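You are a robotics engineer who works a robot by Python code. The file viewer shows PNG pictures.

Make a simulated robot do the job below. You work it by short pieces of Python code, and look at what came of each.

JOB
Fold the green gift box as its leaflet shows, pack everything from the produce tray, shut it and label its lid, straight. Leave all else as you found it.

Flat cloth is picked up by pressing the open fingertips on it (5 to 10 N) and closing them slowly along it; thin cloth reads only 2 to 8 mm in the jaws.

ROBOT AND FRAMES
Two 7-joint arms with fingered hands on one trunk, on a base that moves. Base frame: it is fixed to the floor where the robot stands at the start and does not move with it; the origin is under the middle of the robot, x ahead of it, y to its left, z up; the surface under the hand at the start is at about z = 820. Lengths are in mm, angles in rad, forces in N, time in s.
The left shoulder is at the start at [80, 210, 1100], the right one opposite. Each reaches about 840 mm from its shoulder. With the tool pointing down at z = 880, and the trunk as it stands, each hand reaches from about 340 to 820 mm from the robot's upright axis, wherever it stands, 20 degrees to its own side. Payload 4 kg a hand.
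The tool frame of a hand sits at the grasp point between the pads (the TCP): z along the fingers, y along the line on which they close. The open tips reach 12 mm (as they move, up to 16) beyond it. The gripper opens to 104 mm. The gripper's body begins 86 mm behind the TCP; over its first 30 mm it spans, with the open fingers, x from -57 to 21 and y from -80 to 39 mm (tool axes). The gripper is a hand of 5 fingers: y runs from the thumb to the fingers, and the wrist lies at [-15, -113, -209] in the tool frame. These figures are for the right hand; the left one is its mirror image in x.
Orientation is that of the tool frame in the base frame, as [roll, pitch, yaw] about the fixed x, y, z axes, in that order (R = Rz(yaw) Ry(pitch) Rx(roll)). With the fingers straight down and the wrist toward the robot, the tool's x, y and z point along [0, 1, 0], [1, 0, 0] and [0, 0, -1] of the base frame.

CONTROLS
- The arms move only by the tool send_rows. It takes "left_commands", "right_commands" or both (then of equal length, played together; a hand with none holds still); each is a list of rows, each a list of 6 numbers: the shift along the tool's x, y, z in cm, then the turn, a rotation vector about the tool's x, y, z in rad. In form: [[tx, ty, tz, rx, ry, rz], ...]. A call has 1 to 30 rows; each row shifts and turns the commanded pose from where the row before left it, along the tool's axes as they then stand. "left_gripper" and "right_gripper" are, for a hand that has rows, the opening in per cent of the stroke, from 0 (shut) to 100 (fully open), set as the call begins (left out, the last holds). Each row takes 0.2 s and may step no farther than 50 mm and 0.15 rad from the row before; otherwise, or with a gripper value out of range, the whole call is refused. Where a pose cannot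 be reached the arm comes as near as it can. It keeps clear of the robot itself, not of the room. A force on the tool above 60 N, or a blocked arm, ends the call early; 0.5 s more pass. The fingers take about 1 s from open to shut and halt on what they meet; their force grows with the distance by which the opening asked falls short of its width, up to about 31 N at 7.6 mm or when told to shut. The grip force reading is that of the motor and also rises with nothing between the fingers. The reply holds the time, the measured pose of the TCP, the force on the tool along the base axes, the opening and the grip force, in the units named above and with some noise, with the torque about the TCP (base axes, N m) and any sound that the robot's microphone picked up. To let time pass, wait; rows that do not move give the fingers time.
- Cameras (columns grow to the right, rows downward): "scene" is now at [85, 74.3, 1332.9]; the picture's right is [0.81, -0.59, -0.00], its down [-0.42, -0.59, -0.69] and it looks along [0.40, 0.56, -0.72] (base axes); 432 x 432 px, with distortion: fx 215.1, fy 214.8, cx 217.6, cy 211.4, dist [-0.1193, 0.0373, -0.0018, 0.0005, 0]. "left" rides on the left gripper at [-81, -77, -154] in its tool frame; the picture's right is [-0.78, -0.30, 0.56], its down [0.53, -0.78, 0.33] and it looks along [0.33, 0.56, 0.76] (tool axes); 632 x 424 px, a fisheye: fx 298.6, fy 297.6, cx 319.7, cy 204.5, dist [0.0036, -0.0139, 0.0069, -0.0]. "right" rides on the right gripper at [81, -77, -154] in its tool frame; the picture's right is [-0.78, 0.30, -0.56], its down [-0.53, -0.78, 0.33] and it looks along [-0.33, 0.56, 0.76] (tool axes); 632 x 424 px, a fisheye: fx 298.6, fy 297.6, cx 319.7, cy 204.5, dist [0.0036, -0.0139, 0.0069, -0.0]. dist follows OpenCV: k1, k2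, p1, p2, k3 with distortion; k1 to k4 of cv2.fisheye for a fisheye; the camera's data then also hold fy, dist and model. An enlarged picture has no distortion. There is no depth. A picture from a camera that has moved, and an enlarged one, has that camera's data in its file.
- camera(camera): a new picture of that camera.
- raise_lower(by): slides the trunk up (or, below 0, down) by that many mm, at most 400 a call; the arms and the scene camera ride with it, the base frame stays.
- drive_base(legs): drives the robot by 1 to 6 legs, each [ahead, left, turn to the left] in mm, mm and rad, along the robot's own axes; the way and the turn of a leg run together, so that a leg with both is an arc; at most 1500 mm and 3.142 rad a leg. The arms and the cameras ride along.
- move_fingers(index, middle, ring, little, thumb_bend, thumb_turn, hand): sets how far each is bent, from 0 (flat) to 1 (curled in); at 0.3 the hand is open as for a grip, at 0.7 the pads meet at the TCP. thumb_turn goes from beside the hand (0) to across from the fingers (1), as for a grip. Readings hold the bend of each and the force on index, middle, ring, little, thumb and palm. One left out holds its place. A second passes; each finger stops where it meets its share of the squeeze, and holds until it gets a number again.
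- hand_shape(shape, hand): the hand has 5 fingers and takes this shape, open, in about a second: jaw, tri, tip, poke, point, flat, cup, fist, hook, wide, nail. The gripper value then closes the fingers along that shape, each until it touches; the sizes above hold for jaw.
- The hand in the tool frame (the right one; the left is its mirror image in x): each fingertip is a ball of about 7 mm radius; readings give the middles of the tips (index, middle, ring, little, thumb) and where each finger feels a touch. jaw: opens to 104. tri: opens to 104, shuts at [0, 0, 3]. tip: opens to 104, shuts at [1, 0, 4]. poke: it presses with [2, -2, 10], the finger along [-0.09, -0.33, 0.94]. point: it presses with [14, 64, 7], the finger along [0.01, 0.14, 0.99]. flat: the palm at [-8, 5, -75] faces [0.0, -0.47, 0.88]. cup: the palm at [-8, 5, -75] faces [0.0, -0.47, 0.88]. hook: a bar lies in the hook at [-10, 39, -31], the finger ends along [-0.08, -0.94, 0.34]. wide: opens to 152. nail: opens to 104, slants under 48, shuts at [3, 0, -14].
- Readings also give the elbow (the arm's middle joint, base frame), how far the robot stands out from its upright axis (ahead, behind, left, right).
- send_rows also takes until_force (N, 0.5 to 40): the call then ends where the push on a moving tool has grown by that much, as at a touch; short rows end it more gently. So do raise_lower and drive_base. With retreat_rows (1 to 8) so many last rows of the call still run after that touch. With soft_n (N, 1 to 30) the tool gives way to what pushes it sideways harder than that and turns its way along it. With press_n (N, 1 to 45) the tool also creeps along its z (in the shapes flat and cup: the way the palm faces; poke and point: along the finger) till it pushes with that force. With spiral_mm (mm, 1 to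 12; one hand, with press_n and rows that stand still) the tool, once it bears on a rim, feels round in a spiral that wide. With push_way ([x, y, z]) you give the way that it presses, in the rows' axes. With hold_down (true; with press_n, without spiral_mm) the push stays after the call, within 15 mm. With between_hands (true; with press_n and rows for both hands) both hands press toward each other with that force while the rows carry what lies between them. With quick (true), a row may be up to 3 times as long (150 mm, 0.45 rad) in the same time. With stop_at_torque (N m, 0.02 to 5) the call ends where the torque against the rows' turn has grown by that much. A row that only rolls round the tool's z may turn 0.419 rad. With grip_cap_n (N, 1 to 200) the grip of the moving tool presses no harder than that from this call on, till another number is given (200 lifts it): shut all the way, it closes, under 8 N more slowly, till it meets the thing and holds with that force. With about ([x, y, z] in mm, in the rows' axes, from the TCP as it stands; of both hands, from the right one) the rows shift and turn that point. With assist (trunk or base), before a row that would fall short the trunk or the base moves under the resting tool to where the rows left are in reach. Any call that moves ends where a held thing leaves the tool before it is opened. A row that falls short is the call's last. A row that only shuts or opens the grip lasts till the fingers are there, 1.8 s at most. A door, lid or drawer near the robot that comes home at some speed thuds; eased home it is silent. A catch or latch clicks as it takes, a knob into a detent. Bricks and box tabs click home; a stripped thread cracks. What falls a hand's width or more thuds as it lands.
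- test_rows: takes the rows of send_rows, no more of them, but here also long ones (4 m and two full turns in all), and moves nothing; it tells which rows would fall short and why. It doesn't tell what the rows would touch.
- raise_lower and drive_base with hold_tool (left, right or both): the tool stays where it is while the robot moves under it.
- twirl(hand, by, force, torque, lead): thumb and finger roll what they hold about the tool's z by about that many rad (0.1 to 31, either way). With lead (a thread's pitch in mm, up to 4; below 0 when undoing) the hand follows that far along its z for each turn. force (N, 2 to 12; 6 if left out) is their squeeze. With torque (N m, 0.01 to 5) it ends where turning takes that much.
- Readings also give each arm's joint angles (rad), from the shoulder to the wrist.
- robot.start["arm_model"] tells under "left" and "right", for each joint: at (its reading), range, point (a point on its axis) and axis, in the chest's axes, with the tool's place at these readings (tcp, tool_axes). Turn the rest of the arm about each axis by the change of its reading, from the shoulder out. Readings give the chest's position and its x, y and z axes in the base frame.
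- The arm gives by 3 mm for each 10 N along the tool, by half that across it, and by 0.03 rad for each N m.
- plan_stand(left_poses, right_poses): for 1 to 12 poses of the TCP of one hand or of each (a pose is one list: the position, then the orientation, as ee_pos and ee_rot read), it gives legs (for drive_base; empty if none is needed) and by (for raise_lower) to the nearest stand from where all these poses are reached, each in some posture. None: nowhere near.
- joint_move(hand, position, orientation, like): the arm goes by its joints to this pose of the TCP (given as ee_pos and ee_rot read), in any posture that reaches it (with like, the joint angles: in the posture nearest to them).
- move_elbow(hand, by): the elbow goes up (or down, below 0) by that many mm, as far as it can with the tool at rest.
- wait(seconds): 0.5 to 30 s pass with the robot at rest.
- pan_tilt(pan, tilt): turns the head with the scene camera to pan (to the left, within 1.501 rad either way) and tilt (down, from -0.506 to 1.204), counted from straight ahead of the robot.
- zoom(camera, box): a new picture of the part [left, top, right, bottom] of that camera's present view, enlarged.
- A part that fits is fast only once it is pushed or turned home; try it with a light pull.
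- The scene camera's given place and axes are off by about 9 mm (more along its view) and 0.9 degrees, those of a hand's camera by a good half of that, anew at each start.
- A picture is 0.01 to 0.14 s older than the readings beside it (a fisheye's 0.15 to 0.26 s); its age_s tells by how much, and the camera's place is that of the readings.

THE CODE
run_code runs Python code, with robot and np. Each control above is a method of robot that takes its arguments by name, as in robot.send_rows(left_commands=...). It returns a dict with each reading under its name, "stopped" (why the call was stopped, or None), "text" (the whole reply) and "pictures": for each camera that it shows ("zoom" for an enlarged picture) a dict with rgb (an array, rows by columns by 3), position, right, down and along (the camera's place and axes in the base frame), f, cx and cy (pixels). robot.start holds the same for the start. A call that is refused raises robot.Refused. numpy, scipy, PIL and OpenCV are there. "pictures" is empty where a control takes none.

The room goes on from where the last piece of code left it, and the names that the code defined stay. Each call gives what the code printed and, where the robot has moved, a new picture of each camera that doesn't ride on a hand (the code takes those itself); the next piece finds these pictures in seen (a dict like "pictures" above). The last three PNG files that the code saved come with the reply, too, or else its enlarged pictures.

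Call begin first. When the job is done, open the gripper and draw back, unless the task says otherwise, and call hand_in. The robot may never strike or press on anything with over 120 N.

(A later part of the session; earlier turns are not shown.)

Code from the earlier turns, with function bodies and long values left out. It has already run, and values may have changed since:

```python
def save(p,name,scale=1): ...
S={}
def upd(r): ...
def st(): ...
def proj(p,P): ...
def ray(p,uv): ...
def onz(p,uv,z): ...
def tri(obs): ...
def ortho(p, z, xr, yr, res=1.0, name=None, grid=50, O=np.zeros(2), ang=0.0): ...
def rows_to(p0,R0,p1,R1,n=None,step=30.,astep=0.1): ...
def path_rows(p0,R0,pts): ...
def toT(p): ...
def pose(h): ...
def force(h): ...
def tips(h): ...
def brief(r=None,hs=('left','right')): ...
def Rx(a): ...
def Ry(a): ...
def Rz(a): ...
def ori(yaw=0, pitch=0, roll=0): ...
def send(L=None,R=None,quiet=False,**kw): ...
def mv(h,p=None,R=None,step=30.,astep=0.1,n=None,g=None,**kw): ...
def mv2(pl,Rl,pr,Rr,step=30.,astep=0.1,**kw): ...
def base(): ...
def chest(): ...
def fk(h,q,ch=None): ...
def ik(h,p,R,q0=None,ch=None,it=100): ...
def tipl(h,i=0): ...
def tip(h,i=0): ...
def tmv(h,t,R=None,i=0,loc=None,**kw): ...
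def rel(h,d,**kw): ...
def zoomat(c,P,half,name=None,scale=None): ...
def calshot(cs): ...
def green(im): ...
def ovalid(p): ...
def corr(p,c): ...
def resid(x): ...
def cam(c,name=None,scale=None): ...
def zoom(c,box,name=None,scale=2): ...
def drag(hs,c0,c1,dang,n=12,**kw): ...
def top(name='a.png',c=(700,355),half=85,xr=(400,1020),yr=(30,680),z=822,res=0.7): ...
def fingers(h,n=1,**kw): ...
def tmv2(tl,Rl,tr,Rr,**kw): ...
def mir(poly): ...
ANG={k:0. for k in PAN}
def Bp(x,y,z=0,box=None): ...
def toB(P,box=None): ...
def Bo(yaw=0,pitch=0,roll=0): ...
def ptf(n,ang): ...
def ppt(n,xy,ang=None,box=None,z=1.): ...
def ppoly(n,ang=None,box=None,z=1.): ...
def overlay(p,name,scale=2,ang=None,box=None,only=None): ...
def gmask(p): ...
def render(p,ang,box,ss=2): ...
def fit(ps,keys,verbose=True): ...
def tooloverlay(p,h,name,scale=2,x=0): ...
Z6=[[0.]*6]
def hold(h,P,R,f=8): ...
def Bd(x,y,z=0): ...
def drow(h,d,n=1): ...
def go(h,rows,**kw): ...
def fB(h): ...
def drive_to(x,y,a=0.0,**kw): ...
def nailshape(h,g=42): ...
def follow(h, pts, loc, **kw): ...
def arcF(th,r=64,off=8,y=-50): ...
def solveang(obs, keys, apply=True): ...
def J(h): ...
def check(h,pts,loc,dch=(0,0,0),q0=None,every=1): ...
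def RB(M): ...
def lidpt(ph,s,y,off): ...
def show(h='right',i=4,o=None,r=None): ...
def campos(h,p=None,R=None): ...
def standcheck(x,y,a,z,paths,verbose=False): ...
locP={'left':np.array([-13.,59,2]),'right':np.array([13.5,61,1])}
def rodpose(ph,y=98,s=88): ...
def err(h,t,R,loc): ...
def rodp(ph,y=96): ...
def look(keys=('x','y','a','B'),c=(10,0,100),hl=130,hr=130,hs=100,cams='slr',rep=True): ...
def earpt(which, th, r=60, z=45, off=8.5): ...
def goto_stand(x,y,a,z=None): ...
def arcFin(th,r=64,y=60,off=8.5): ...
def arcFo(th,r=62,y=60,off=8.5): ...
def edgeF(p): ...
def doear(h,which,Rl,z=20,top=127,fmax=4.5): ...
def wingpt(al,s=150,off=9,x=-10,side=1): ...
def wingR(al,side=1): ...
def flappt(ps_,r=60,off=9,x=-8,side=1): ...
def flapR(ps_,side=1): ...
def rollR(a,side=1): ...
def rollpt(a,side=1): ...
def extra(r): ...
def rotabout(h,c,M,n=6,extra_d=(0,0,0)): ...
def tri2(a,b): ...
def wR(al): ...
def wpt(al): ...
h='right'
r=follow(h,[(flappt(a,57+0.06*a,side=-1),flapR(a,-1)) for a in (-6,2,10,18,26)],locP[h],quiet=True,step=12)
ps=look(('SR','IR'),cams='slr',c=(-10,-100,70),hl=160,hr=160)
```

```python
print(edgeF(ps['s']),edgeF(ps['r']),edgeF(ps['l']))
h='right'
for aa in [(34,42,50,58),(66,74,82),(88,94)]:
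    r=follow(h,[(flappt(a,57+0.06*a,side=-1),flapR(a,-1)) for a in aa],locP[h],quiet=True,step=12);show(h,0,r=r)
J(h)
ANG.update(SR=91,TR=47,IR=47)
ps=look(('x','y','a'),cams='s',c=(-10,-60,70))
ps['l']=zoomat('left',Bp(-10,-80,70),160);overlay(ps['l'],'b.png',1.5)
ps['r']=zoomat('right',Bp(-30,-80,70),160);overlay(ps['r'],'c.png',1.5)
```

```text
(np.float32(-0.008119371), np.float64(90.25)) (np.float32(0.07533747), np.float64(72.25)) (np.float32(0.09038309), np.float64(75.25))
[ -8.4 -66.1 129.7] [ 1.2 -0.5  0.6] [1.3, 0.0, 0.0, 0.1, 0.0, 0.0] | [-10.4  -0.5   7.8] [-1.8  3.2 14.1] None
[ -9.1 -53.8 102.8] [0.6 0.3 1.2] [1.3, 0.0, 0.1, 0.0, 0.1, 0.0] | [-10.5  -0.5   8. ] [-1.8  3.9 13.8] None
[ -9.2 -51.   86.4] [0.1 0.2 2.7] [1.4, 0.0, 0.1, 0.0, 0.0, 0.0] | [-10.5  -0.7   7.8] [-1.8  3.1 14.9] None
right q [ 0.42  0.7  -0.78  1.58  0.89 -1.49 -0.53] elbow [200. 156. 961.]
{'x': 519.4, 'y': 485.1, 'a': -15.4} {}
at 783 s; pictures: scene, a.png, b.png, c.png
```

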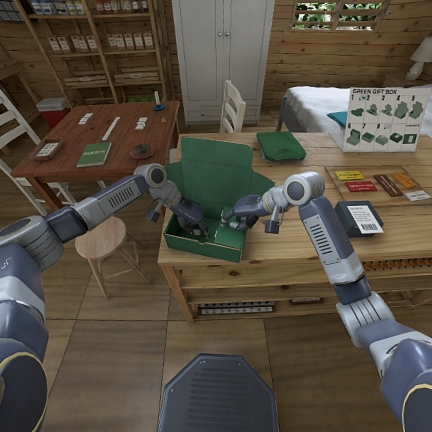

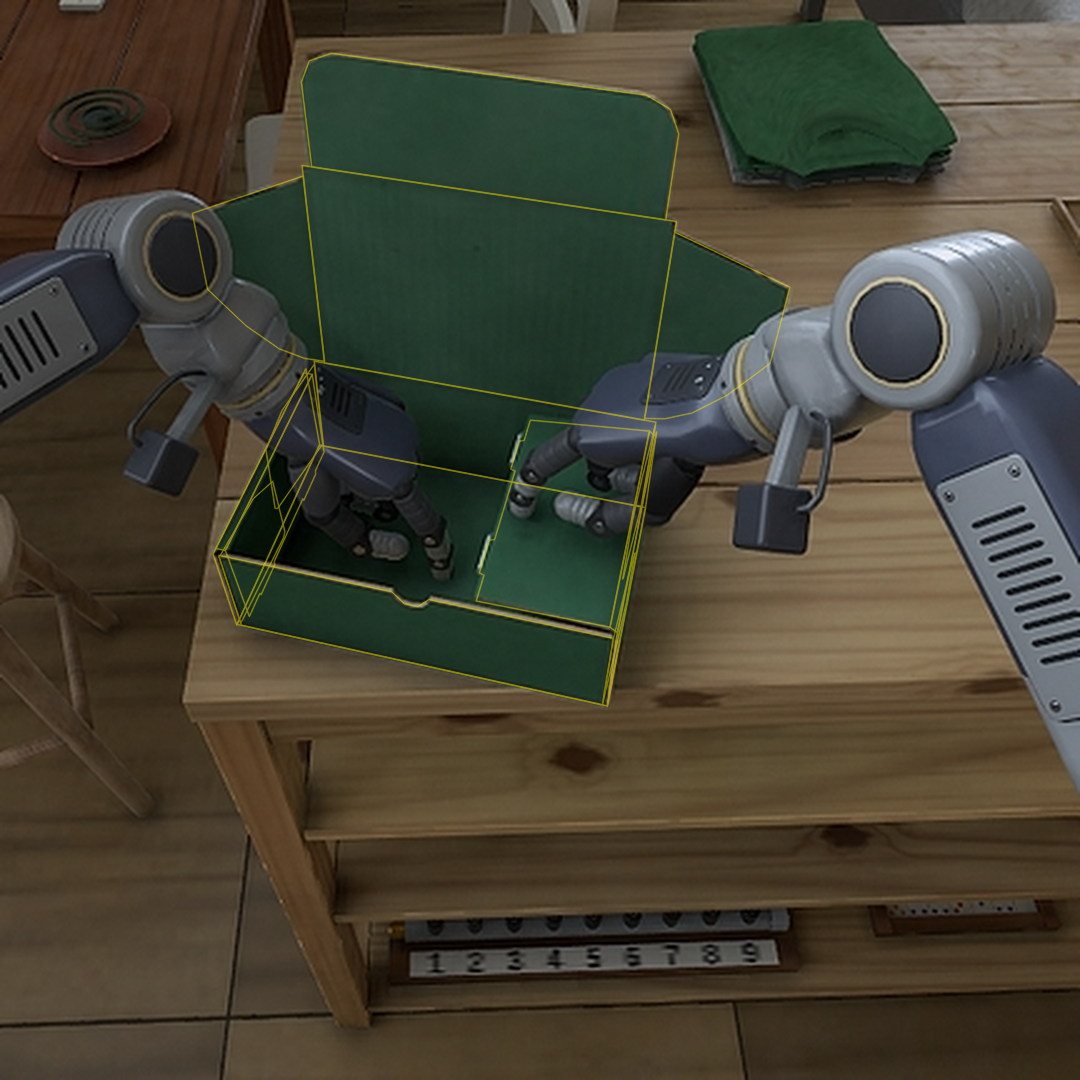

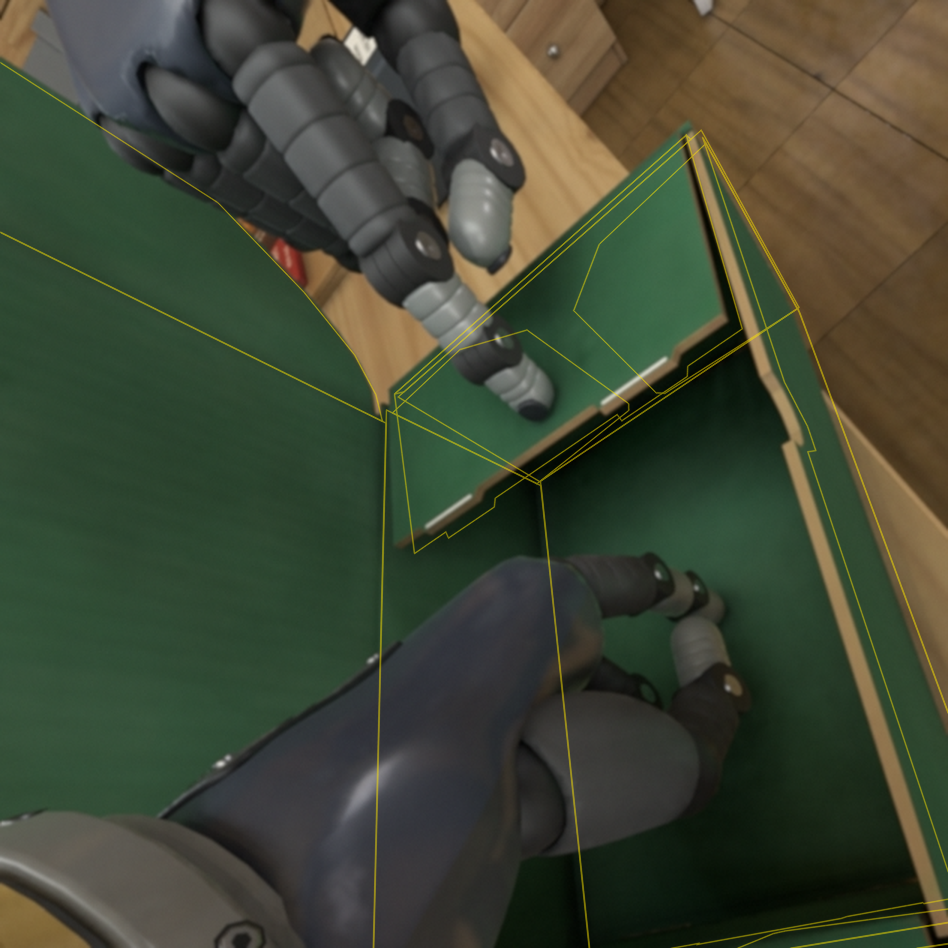

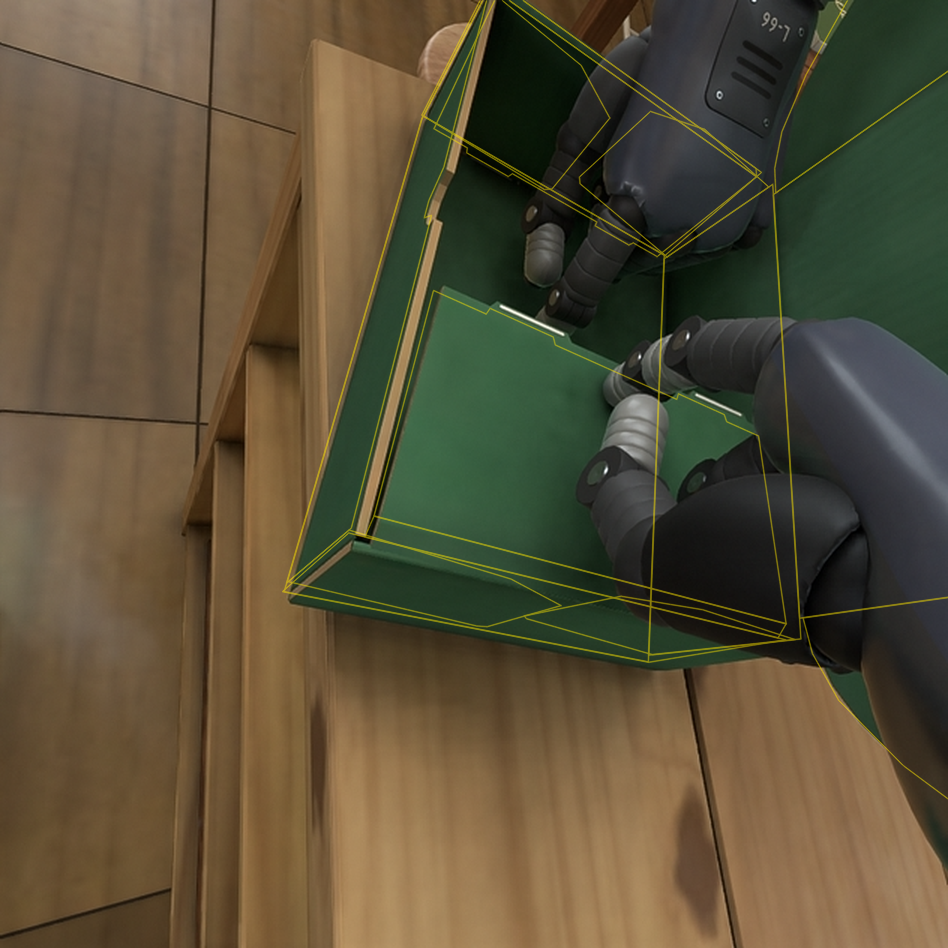

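```python
L='left';Rr='right'
tmv(L,Bp(-14,2,120),Bo(-80,-5),loc=locP[L],quiet=True)
P=flappt(99,63,x=-36,side=-1)
tmv(L,P+[0,0,28],Bo(-82,0),loc=locP[L],quiet=True,step=15);show(L,0)
r=tmv(L,P,Bo(-82,0),loc=locP[L],quiet=True,n=5);show(L,0,r=r)
# right backs off and goes to the outer wall
r=follow(Rr,[(Bp(-9,-62,112),Bo(74,2)),(Bp(-14,-140,112),Bo(80,14)),(Bp(-18,-142,52),Bo(80,18))],locP[Rr],quiet=True);show(Rr,0,r=r)
r=tmv(Rr,Bp(-18,-130,52),Bo(80,18),loc=locP[Rr],quiet=True,n=3);show(Rr,0,r=r)
ANG.update(SR=90,TR=50,IR=50)
ps=look(('x','y','a'),cams='s',c=(-10,-60,70))
ps['l']=zoomat('left',Bp(-10,-80,70),160);overlay(ps['l'],'b.png',1.5)
ps['r']=zoomat('right',Bp(-30,-100,60),160);overlay(ps['r'],'c.png',1.5)
```

```text
[-36.6 -49.7 109.5] [0.9 0.2 0.1] [0.0, 0.1, 0.1, 0.0, 0.0, 0.1] | [ -7.1 -51.8  87.7] [-0.4 -0.1  2. ] None
[-36.1 -51.   81.5] [-0.2  0.1  1.4] [1.1, 0.1, 0.0, 0.1, 0.1, 0.0] | [ -5.9 -50.   86.6] [ 0.6 -0.3  0.1] None
[ -19.3 -140.4   54.8] [-1.  -0.1  0.8] [0.1, 0.1, 0.0, 0.0, 0.0, 0.0] | [-37.  -50.8  82. ] [ 0.4 -0.6  2. ] None
[ -16.  -130.1   50.2] [-0.4  0.1  1.1] [0.8, 0.0, 0.0, 0.0, 0.0, 0.0] | [-35.2 -51.9  81. ] [ 0.1 -0.2  1.7] None
{'x': 519.0, 'y': 485.8, 'a': -15.5} {}
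at 793 s; pictures: scene, a.png, b.png, c.png
```

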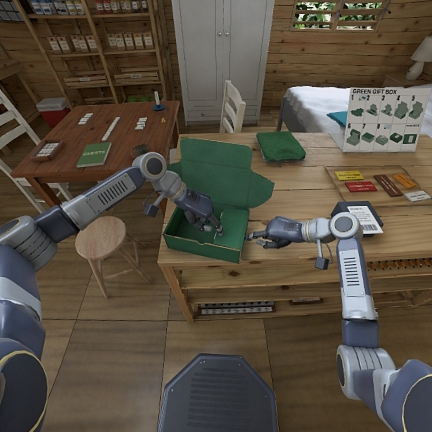

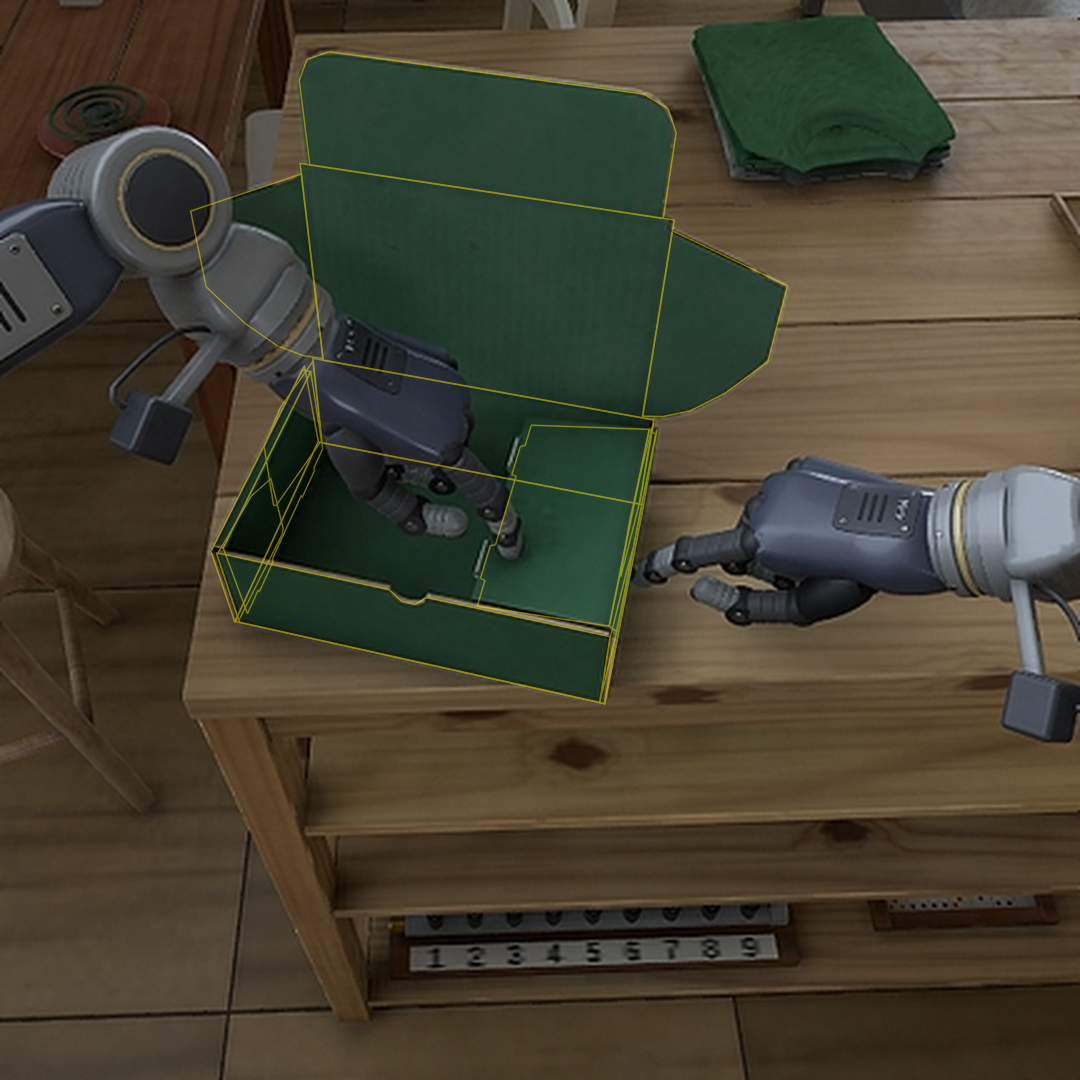

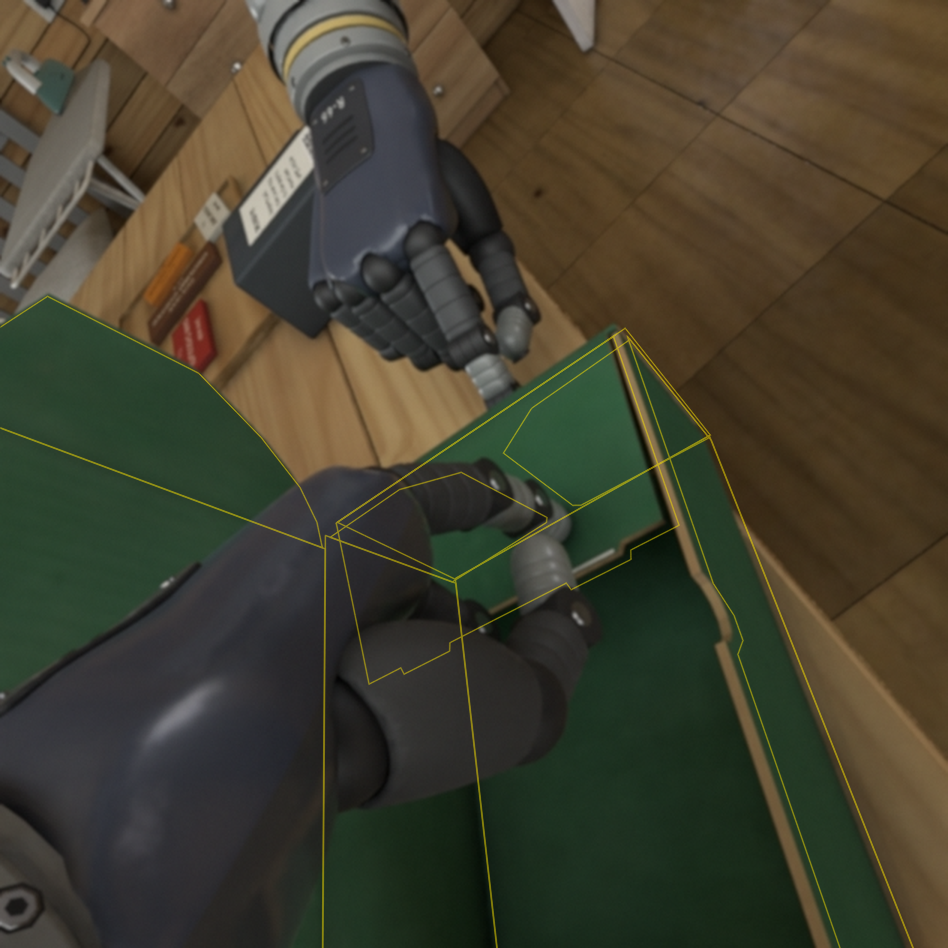

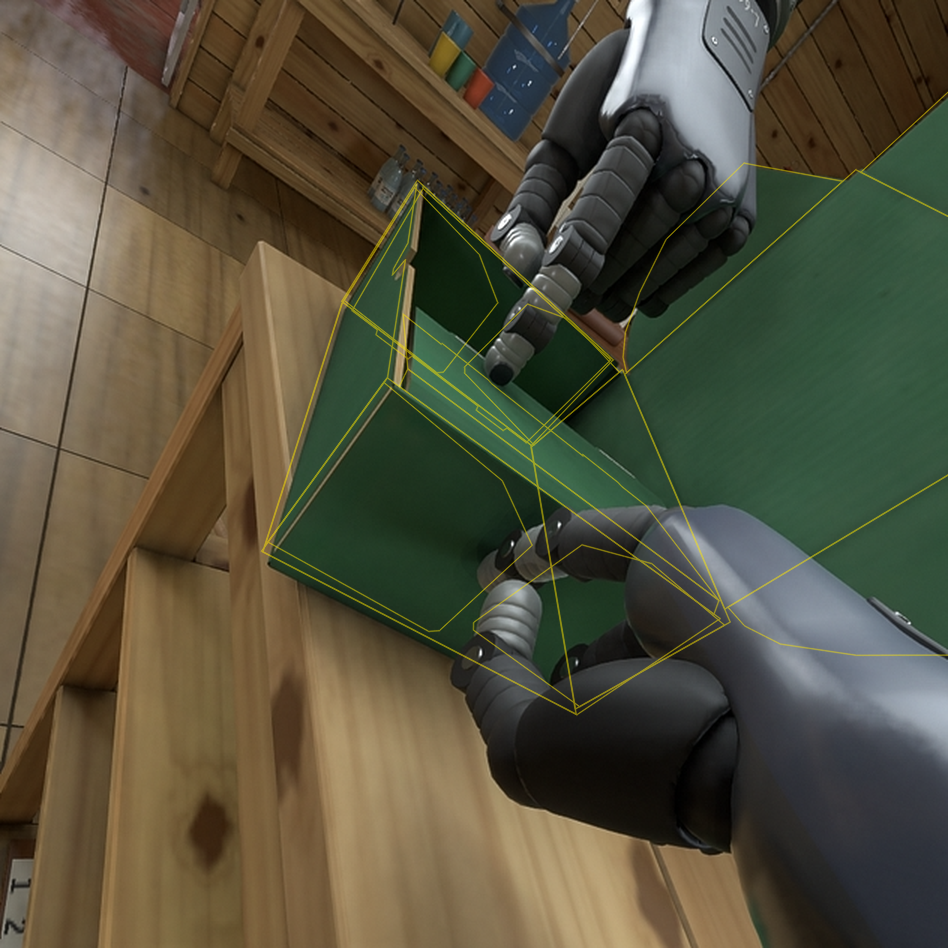

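```python
for aa in [(106,112,118,124),(130,136,142),(148,153,158)]:
    r=follow(L,[(rollpt(a,-1),rollR(a,-1)) for a in aa],locP[L],quiet=True,step=8);show(L,0,r=r);extra(r)
ANG.update(SR=90,TR=79,IR=79)
ps=look(('x','y','a'),cams='s',c=(-10,-60,50),hs=60)
ps['l']=zoomat('left',Bp(-10,-100,30),130);overlay(ps['l'],'b.png',1.5)
ps['r']=zoomat('right',Bp(-30,-100,60),160);overlay(ps['r'],'c.png',1.5)
```

```text
[-21.6 -59.1  57.6] [-1.1  1.5  2.1] [1.9, 0.1, 0.0, 0.0, 0.0, 0.1] | [ -15.1 -130.5   49.4] [-0.1 -1.6  1.1] None
[-16.2 -70.8  41.4] [0.2 2.3 1.4] [2.3, 0.0, 0.0, 0.0, 0.1, 0.1] | [ -15.3 -130.6   48. ] [ 0.7 -1.3  0.7] None
[-15.8 -82.3  33.5] [0.9 3.  0.1] [2.2, 0.0, 0.0, 0.1, 0.0, 0.1] | [ -15.6 -130.7   50.7] [-0.3 -3.1 -0.3] None
{'x': 519.1, 'y': 484.8, 'a': -15.5} {}
at 798 s; pictures: scene, a.png, b.png, c.png
```

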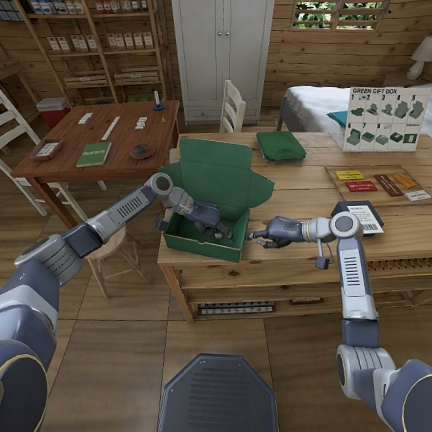

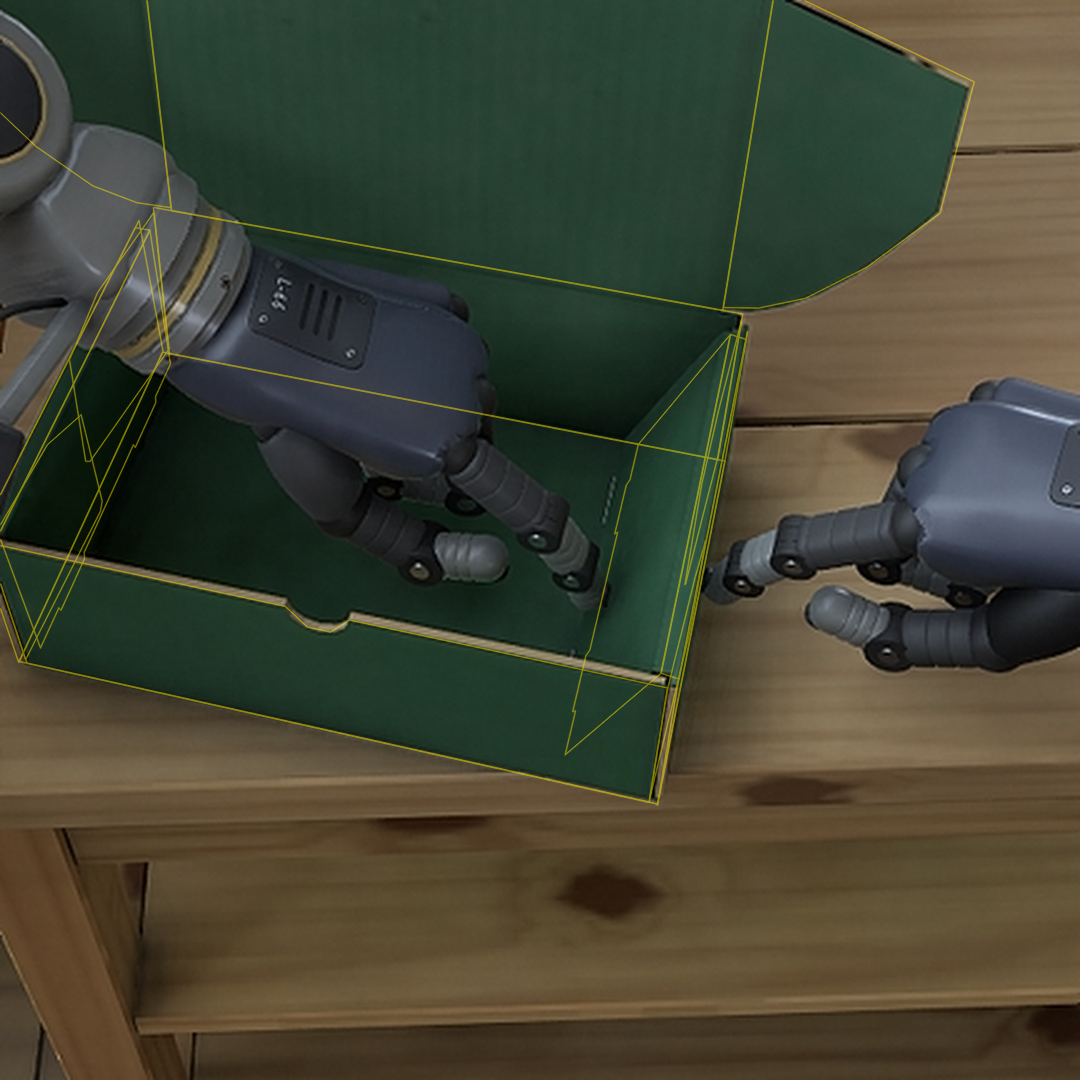

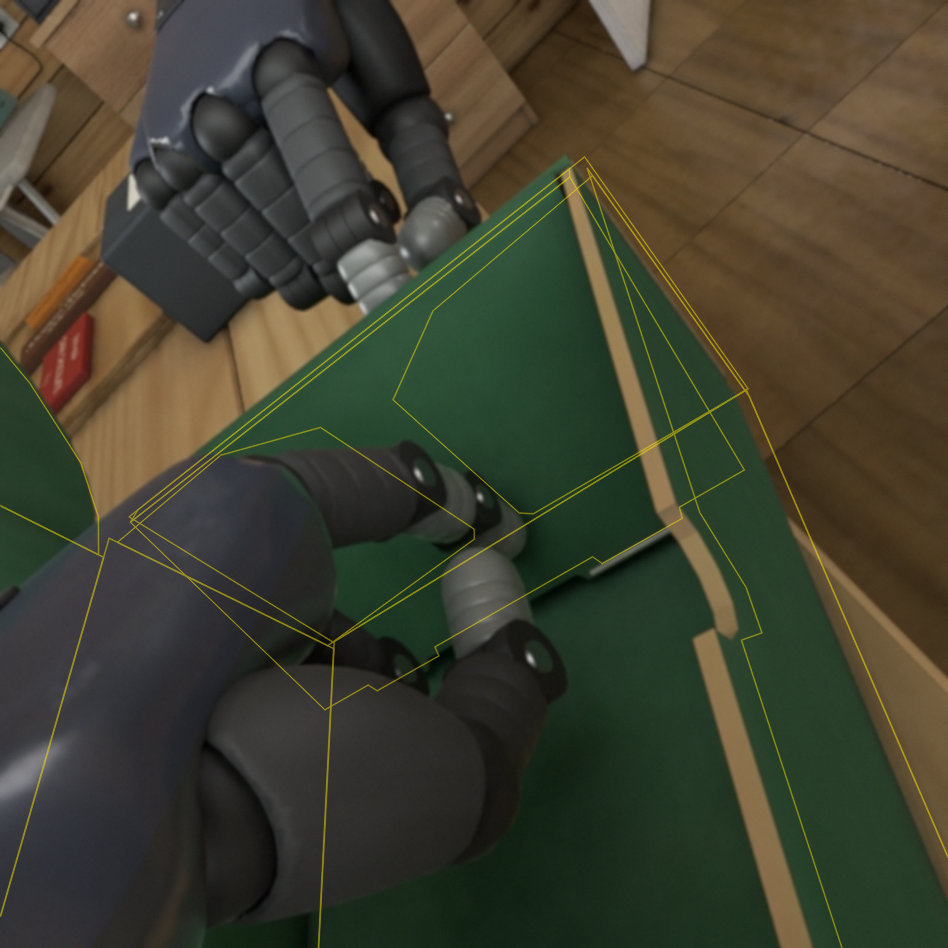

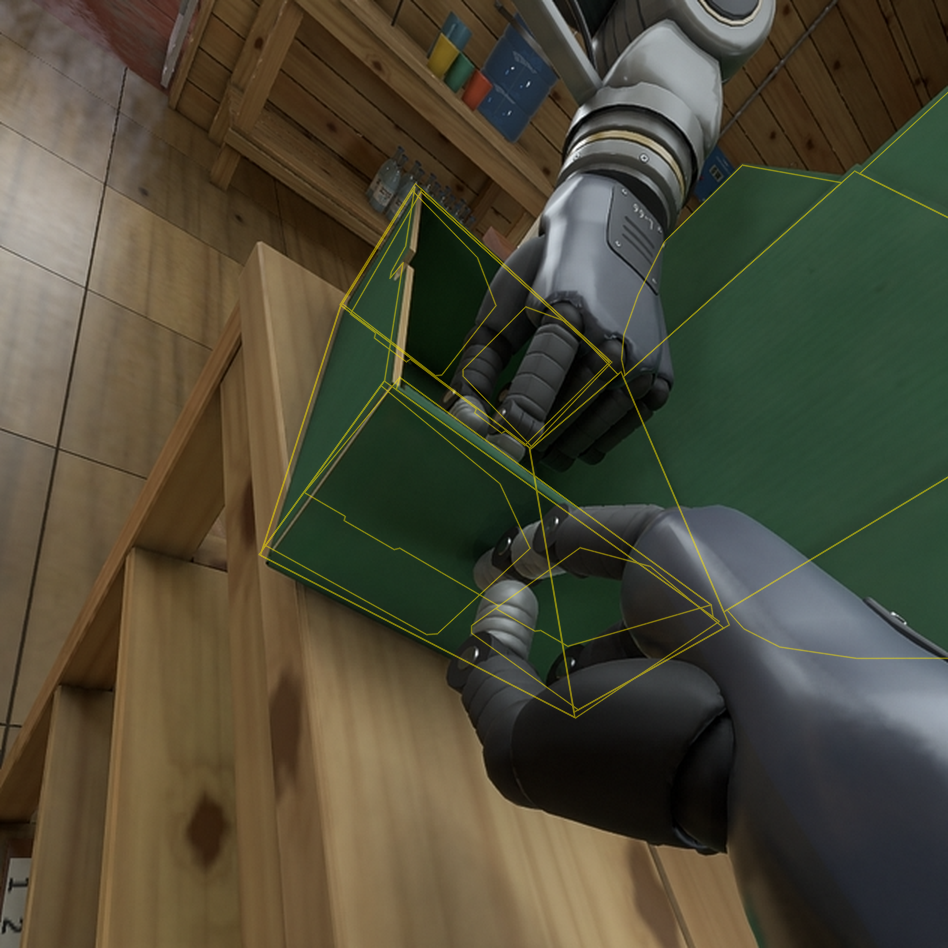

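```python
RL=rollR(165,-1);RRb=Bo(80,18)
def two(tl,tr,n=3):
    r=mv2(np.asarray(tl)-RL@locP[L],RL,np.asarray(tr)-RRb@locP[Rr],RRb,step=4,quiet=True)
    a,b=toB(tip(L)),toB(tip(Rr));print(a.round(1),fB(L).round(1),'|',b.round(1),fB(Rr).round(1),'gap %.1f'%(a[1]-b[1]),r['stopped']);extra(r);return a[1]-b[1]
two(Bp(-15,-81,20),Bp(-15,-130,30))
yl,yr=-81,-130
for k in range(12):
    yl-=3;yr+=0.8
    g=two(Bp(-15,yl,19.5),Bp(-15,yr,30))
    if g<23 or abs(fB(L)[1])>16: break
ps=look(None,cams='s',c=(-10,-60,50),hs=60)
ps['l']=zoomat('left',Bp(-10,-100,30),130);overlay(ps['l'],'b.png',1.5)
```

```text
[-14.5 -79.9  19.2] [0.2 0.8 0.5] | [ -15.5 -127.1   33.3] [-0.1 -1.7  0.5] gap 47.2 None
[-15.2 -81.7  19.9] [-0.5  1.8  0.2] | [ -13.9 -128.    30.6] [ 0.4 -1.2  0.1] gap 46.3 None
[-15.9 -84.8  20.2] [ 0.9  1.6 -0.2] | [ -16.4 -129.7   31.2] [ 0.1 -1.7  0.7] gap 44.9 None
[-14.3 -85.7  18.5] [-1.6  5.4  2.7] | [ -15.1 -129.5   30.5] [-0.5 -4.9  0.9] gap 43.8 None
[-14.2 -89.1  19.4] [-0.5  8.8  3.6] | [ -15.3 -129.9   30.6] [-0.  -6.8  0. ] gap 40.7 None
[-14.6 -88.1  20.2] [-1.4 13.7  6.1] | [ -15.4 -129.5   32.7] [ -0.6 -12.1   1.7] gap 41.4 None
[-15.  -94.6  19.8] [-0.3 18.2  8. ] | [ -14.3 -131.    29.9] [ -0.5 -17.8   7. ] gap 36.4 None
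at 805 s; pictures: scene, a.png, b.png
```

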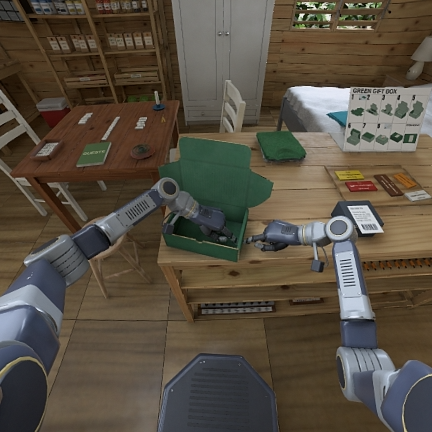

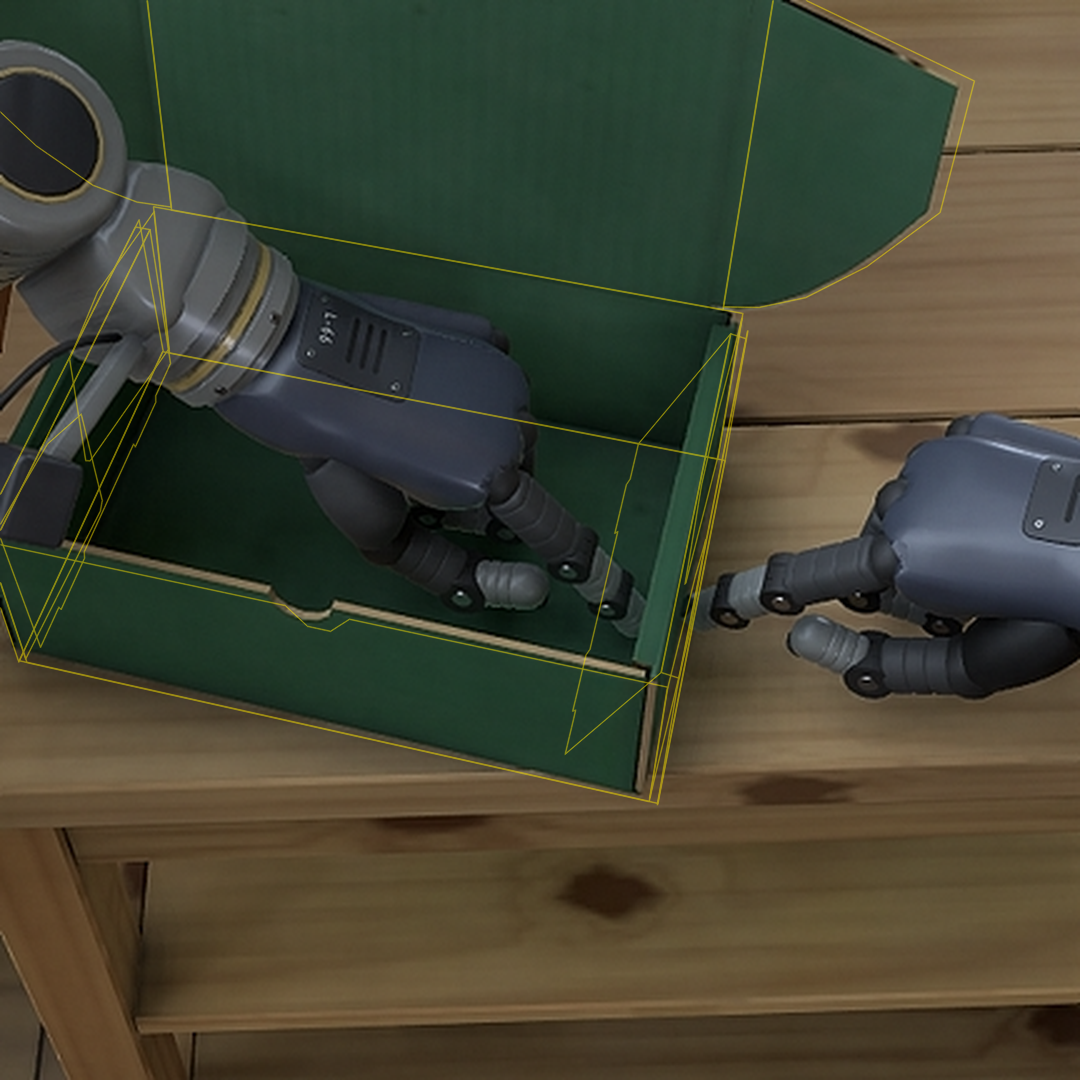

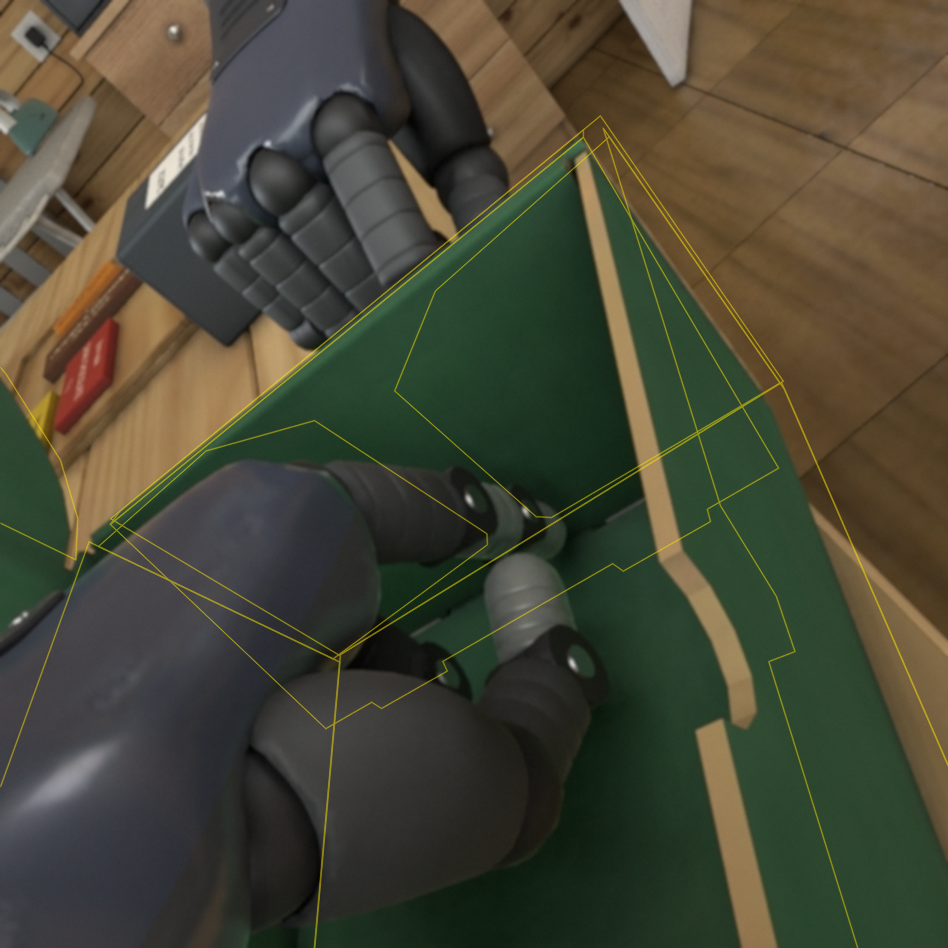

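```python
def step2(dl,dr,n=2):
    r=send(drow(L,Bd(*dl),n)+Z6,drow(Rr,Bd(*dr),n)+Z6,quiet=True)
    a,b=toB(tip(L)),toB(tip(Rr));print(a.round(1),fB(L).round(1),'|',b.round(1),fB(Rr).round(1),'gap %.1f'%(a[1]-b[1]),S['left_finger forces'][0],S['right_finger forces'][0],r['stopped']);extra(r);return a[1]-b[1]
for k in range(4):
    g=step2((0,0,1.2),(0,0,0.3))
print(tipl(L),tipl(Rr))
```

```text
[-14.8 -99.9  21.7] [ 1.  10.1 -0.1] | [ -15.3 -121.5   33.6] [ -0.3 -10.    0.6] gap 21.6 10.3 10.0 None
[ -15.  -100.2   20.1] [0.7 9.1 0.6] | [ -14.2 -123.7   31.5] [-1.  -8.2  2.1] gap 23.5 9.2 8.8 None
[-16.8 -97.9  18.3] [-0.5  7.4 -1.6] | [ -13.4 -122.9   28.8] [ 0.2 -7.4  1.2] gap 25.0 7.2 7.2 None
[-16.1 -99.3  23.2] [ 1.4  6.8 -2.6] | [ -15.8 -121.4   32. ] [-0.1 -6.8  1.6] gap 22.1 6.9 6.6 None
[-14.   63.5  -3.3] [14.  64.1 -1.6]
at 810 s; pictures: scene
```

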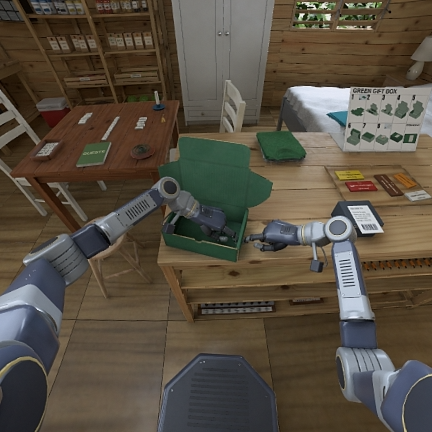

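```python
step2((0,-1.5,-1),(0,1.5,0))
step2((0,2.5,0),(0,-2.5,0))
step2((0,4,0),(0,-4,0))
step2((0,8,3),(0,-8,3))
ANG.update(SR=90,TR=90,IR=90)
ps=look(('x','y','a'),cams='s',c=(0,0,90),hs=80)
ps['l']=zoomat('left',Bp(-10,-100,30),130);overlay(ps['l'],'b.png',1.5)
ps['r']=zoomat('right',Bp(-30,-100,60),160);overlay(ps['r'],'c.png',1.5)
```

```text
[-14.5 -98.1  18.8] [-0.6  9.3  1.1] | [ -15.8 -120.5   30.8] [-1.1 -7.8  3.6] gap 22.4 8.9 7.8 None
[-16.3 -99.8  19.6] [ 0.8  6.8 -2.7] | [ -15.2 -123.2   30.2] [ 0.7 -5.1  2.1] gap 23.4 6.3 6.2 None
[ -17.7 -100.3   21.1] [ 0.3  3.  -0.3] | [ -16.7 -123.4   29.5] [ 0.6 -2.8  0.8] gap 23.1 2.9 2.6 None
[-17.1 -89.2  23.9] [ 0.2 -0.5 -0.3] | [ -16.1 -134.3   31.3] [-0.3  0.2  1. ] gap 45.0 0.0 0.0 None
{'x': 520.8, 'y': 489.5, 'a': -16.7} {}
at 815 s; pictures: scene, a.png, b.png, c.png
```

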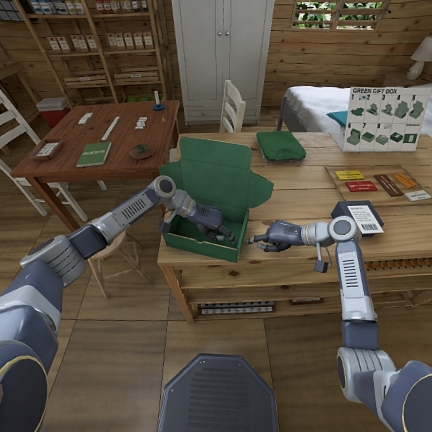

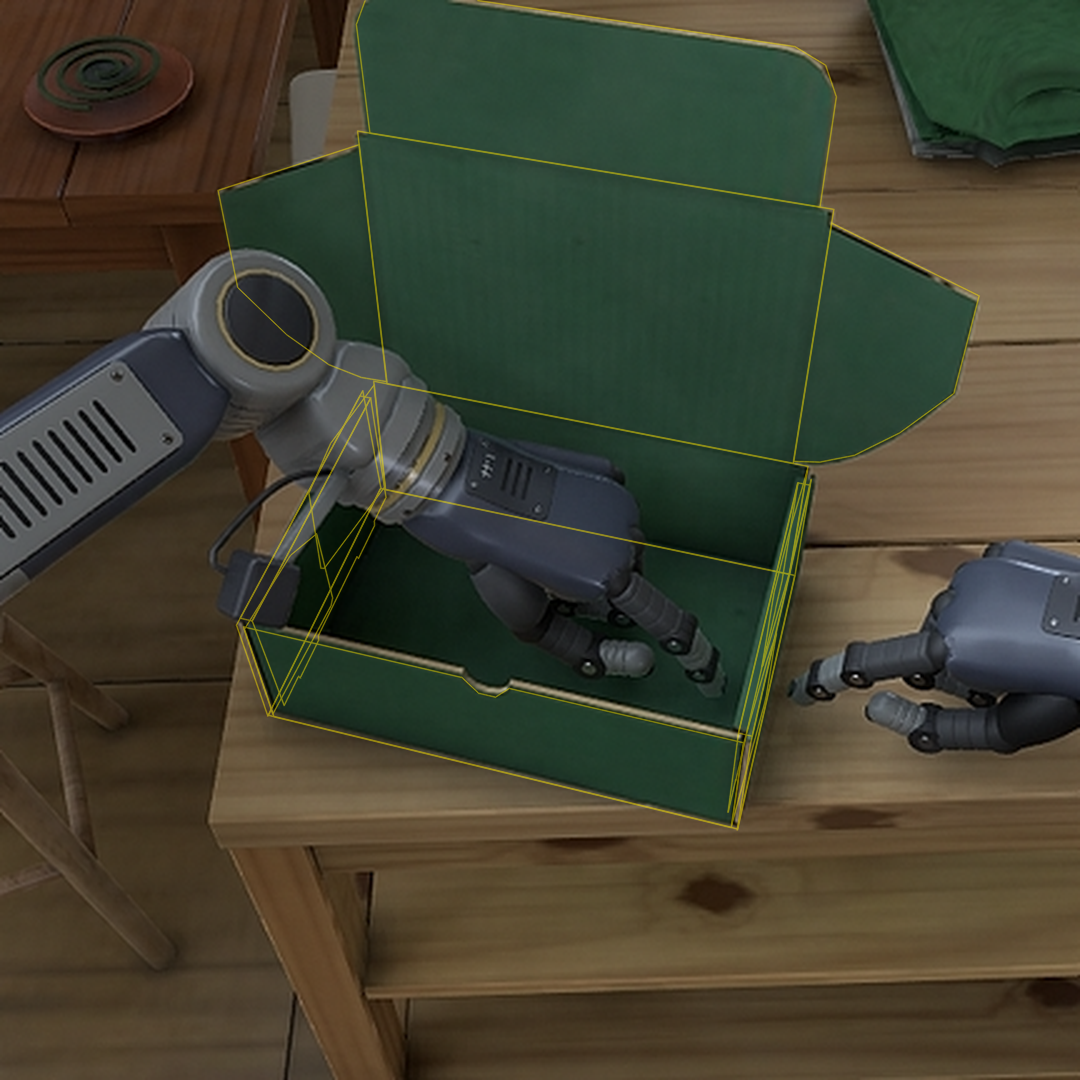

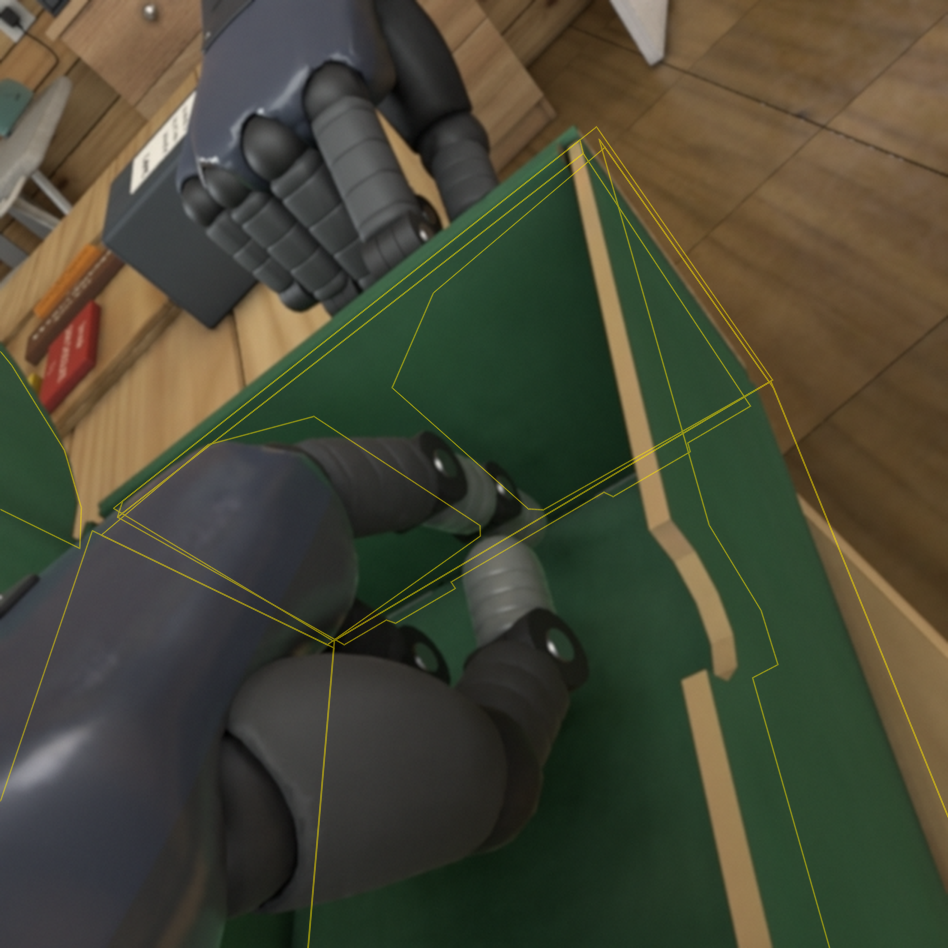

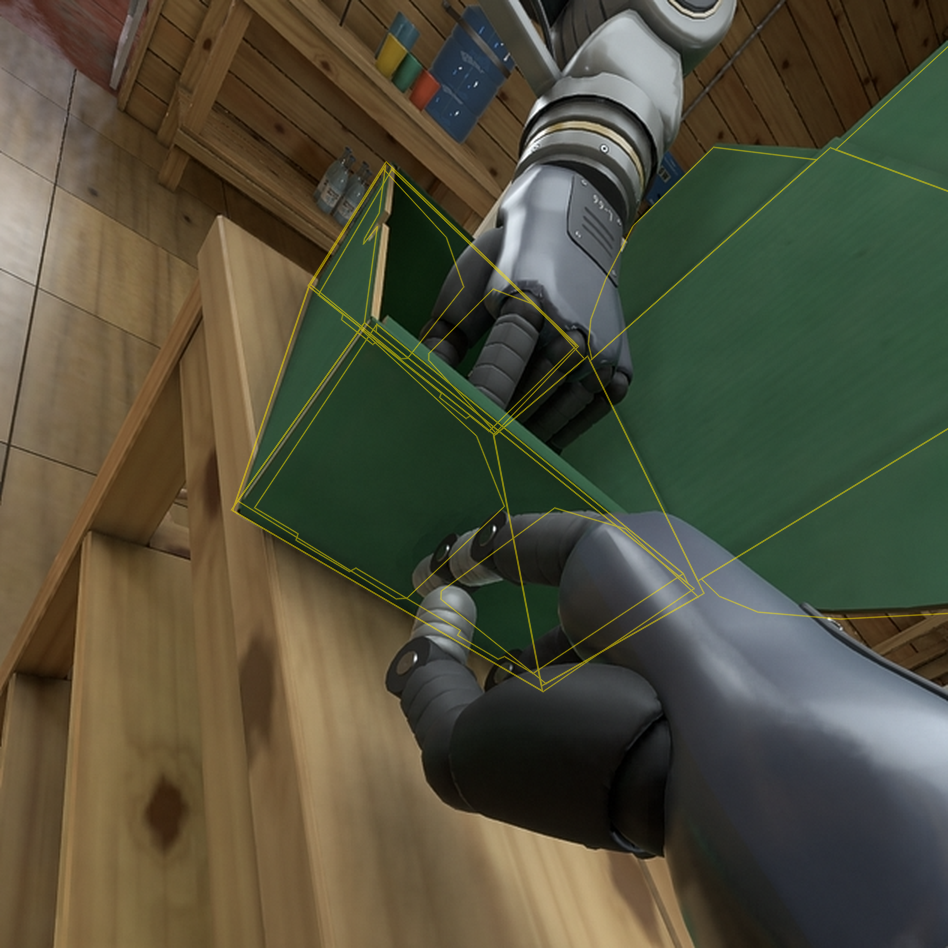

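```python
tmv(L,Bp(-18,-60,40),Bo(-84,5),loc=locP[L],quiet=True)
Rq=Bo(80,-5)
follow(Rr,[(Bp(-14,-145,110),Bo(80,8)),(Bp(-6,-115,104),Rq)],locP[Rr],quiet=True);show(Rr,0)
p=zoomat('left',Bp(-6,-115,85),80);overlay(p,'b.png',1.5)
r=rel(Rr,[0,0,-22],n=8,until_force=2.5,quiet=True);show(Rr,0,r=r);extra(r)
for f in (6,10,14):
    r=go(Rr,Z6*5,press_n=f,quiet=True);show(Rr,0,r=r);extra(r)
ps=look(None,cams='s',c=(0,-100,70),hs=40)
```

```text
[  -4.9 -114.6  104. ] [-0.9  0.2  0. ] [0.0, 0.0, 0.0, 0.0, 0.0, 0.0] | [-18.1 -58.8  39.7] [-1.2  0.1  0.4] None
[  -5.5 -112.3   87.1] [-0.8 -0.3  1.6] [1.0, 0.1, 0.1, 0.1, 0.0, 0.1] | [-18.  -58.8  39.6] [-0.3 -0.8  0.5] stopped in row 8 (right hand): the force on the tool changed by as much as was asked; the commanded pose now lies on the row's line, as far along as the tool got
  >> stopped in row 8 (right hand): the force on the tool changed by as much as was asked; the commanded pose now lies on the row's line, as far along as the tool got
[  -4.5 -111.3   85.9] [0.9 0.6 5.3] [4.2, 0.0, 0.1, 0.0, 0.0, 0.0] | [-18.2 -58.7  39.6] [-0.3  0.1 -0.6] None
[  -5.7 -114.8   71.4] [0.  0.4 0.4] [0.1, 0.0, 0.0, 0.0, 0.0, 0.0] | [-18.  -58.8  39.8] [-0.6 -0.5 -0.2] None
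[  -5.7 -110.    45.3] [-0.5  1.8  1.9] [1.9, 0.0, 0.1, 0.0, 0.6, 0.1] | [-18.2 -58.6  39.8] [ 0.   0.  -0.5] None
at 825 s; pictures: scene, b.png, a.png
```

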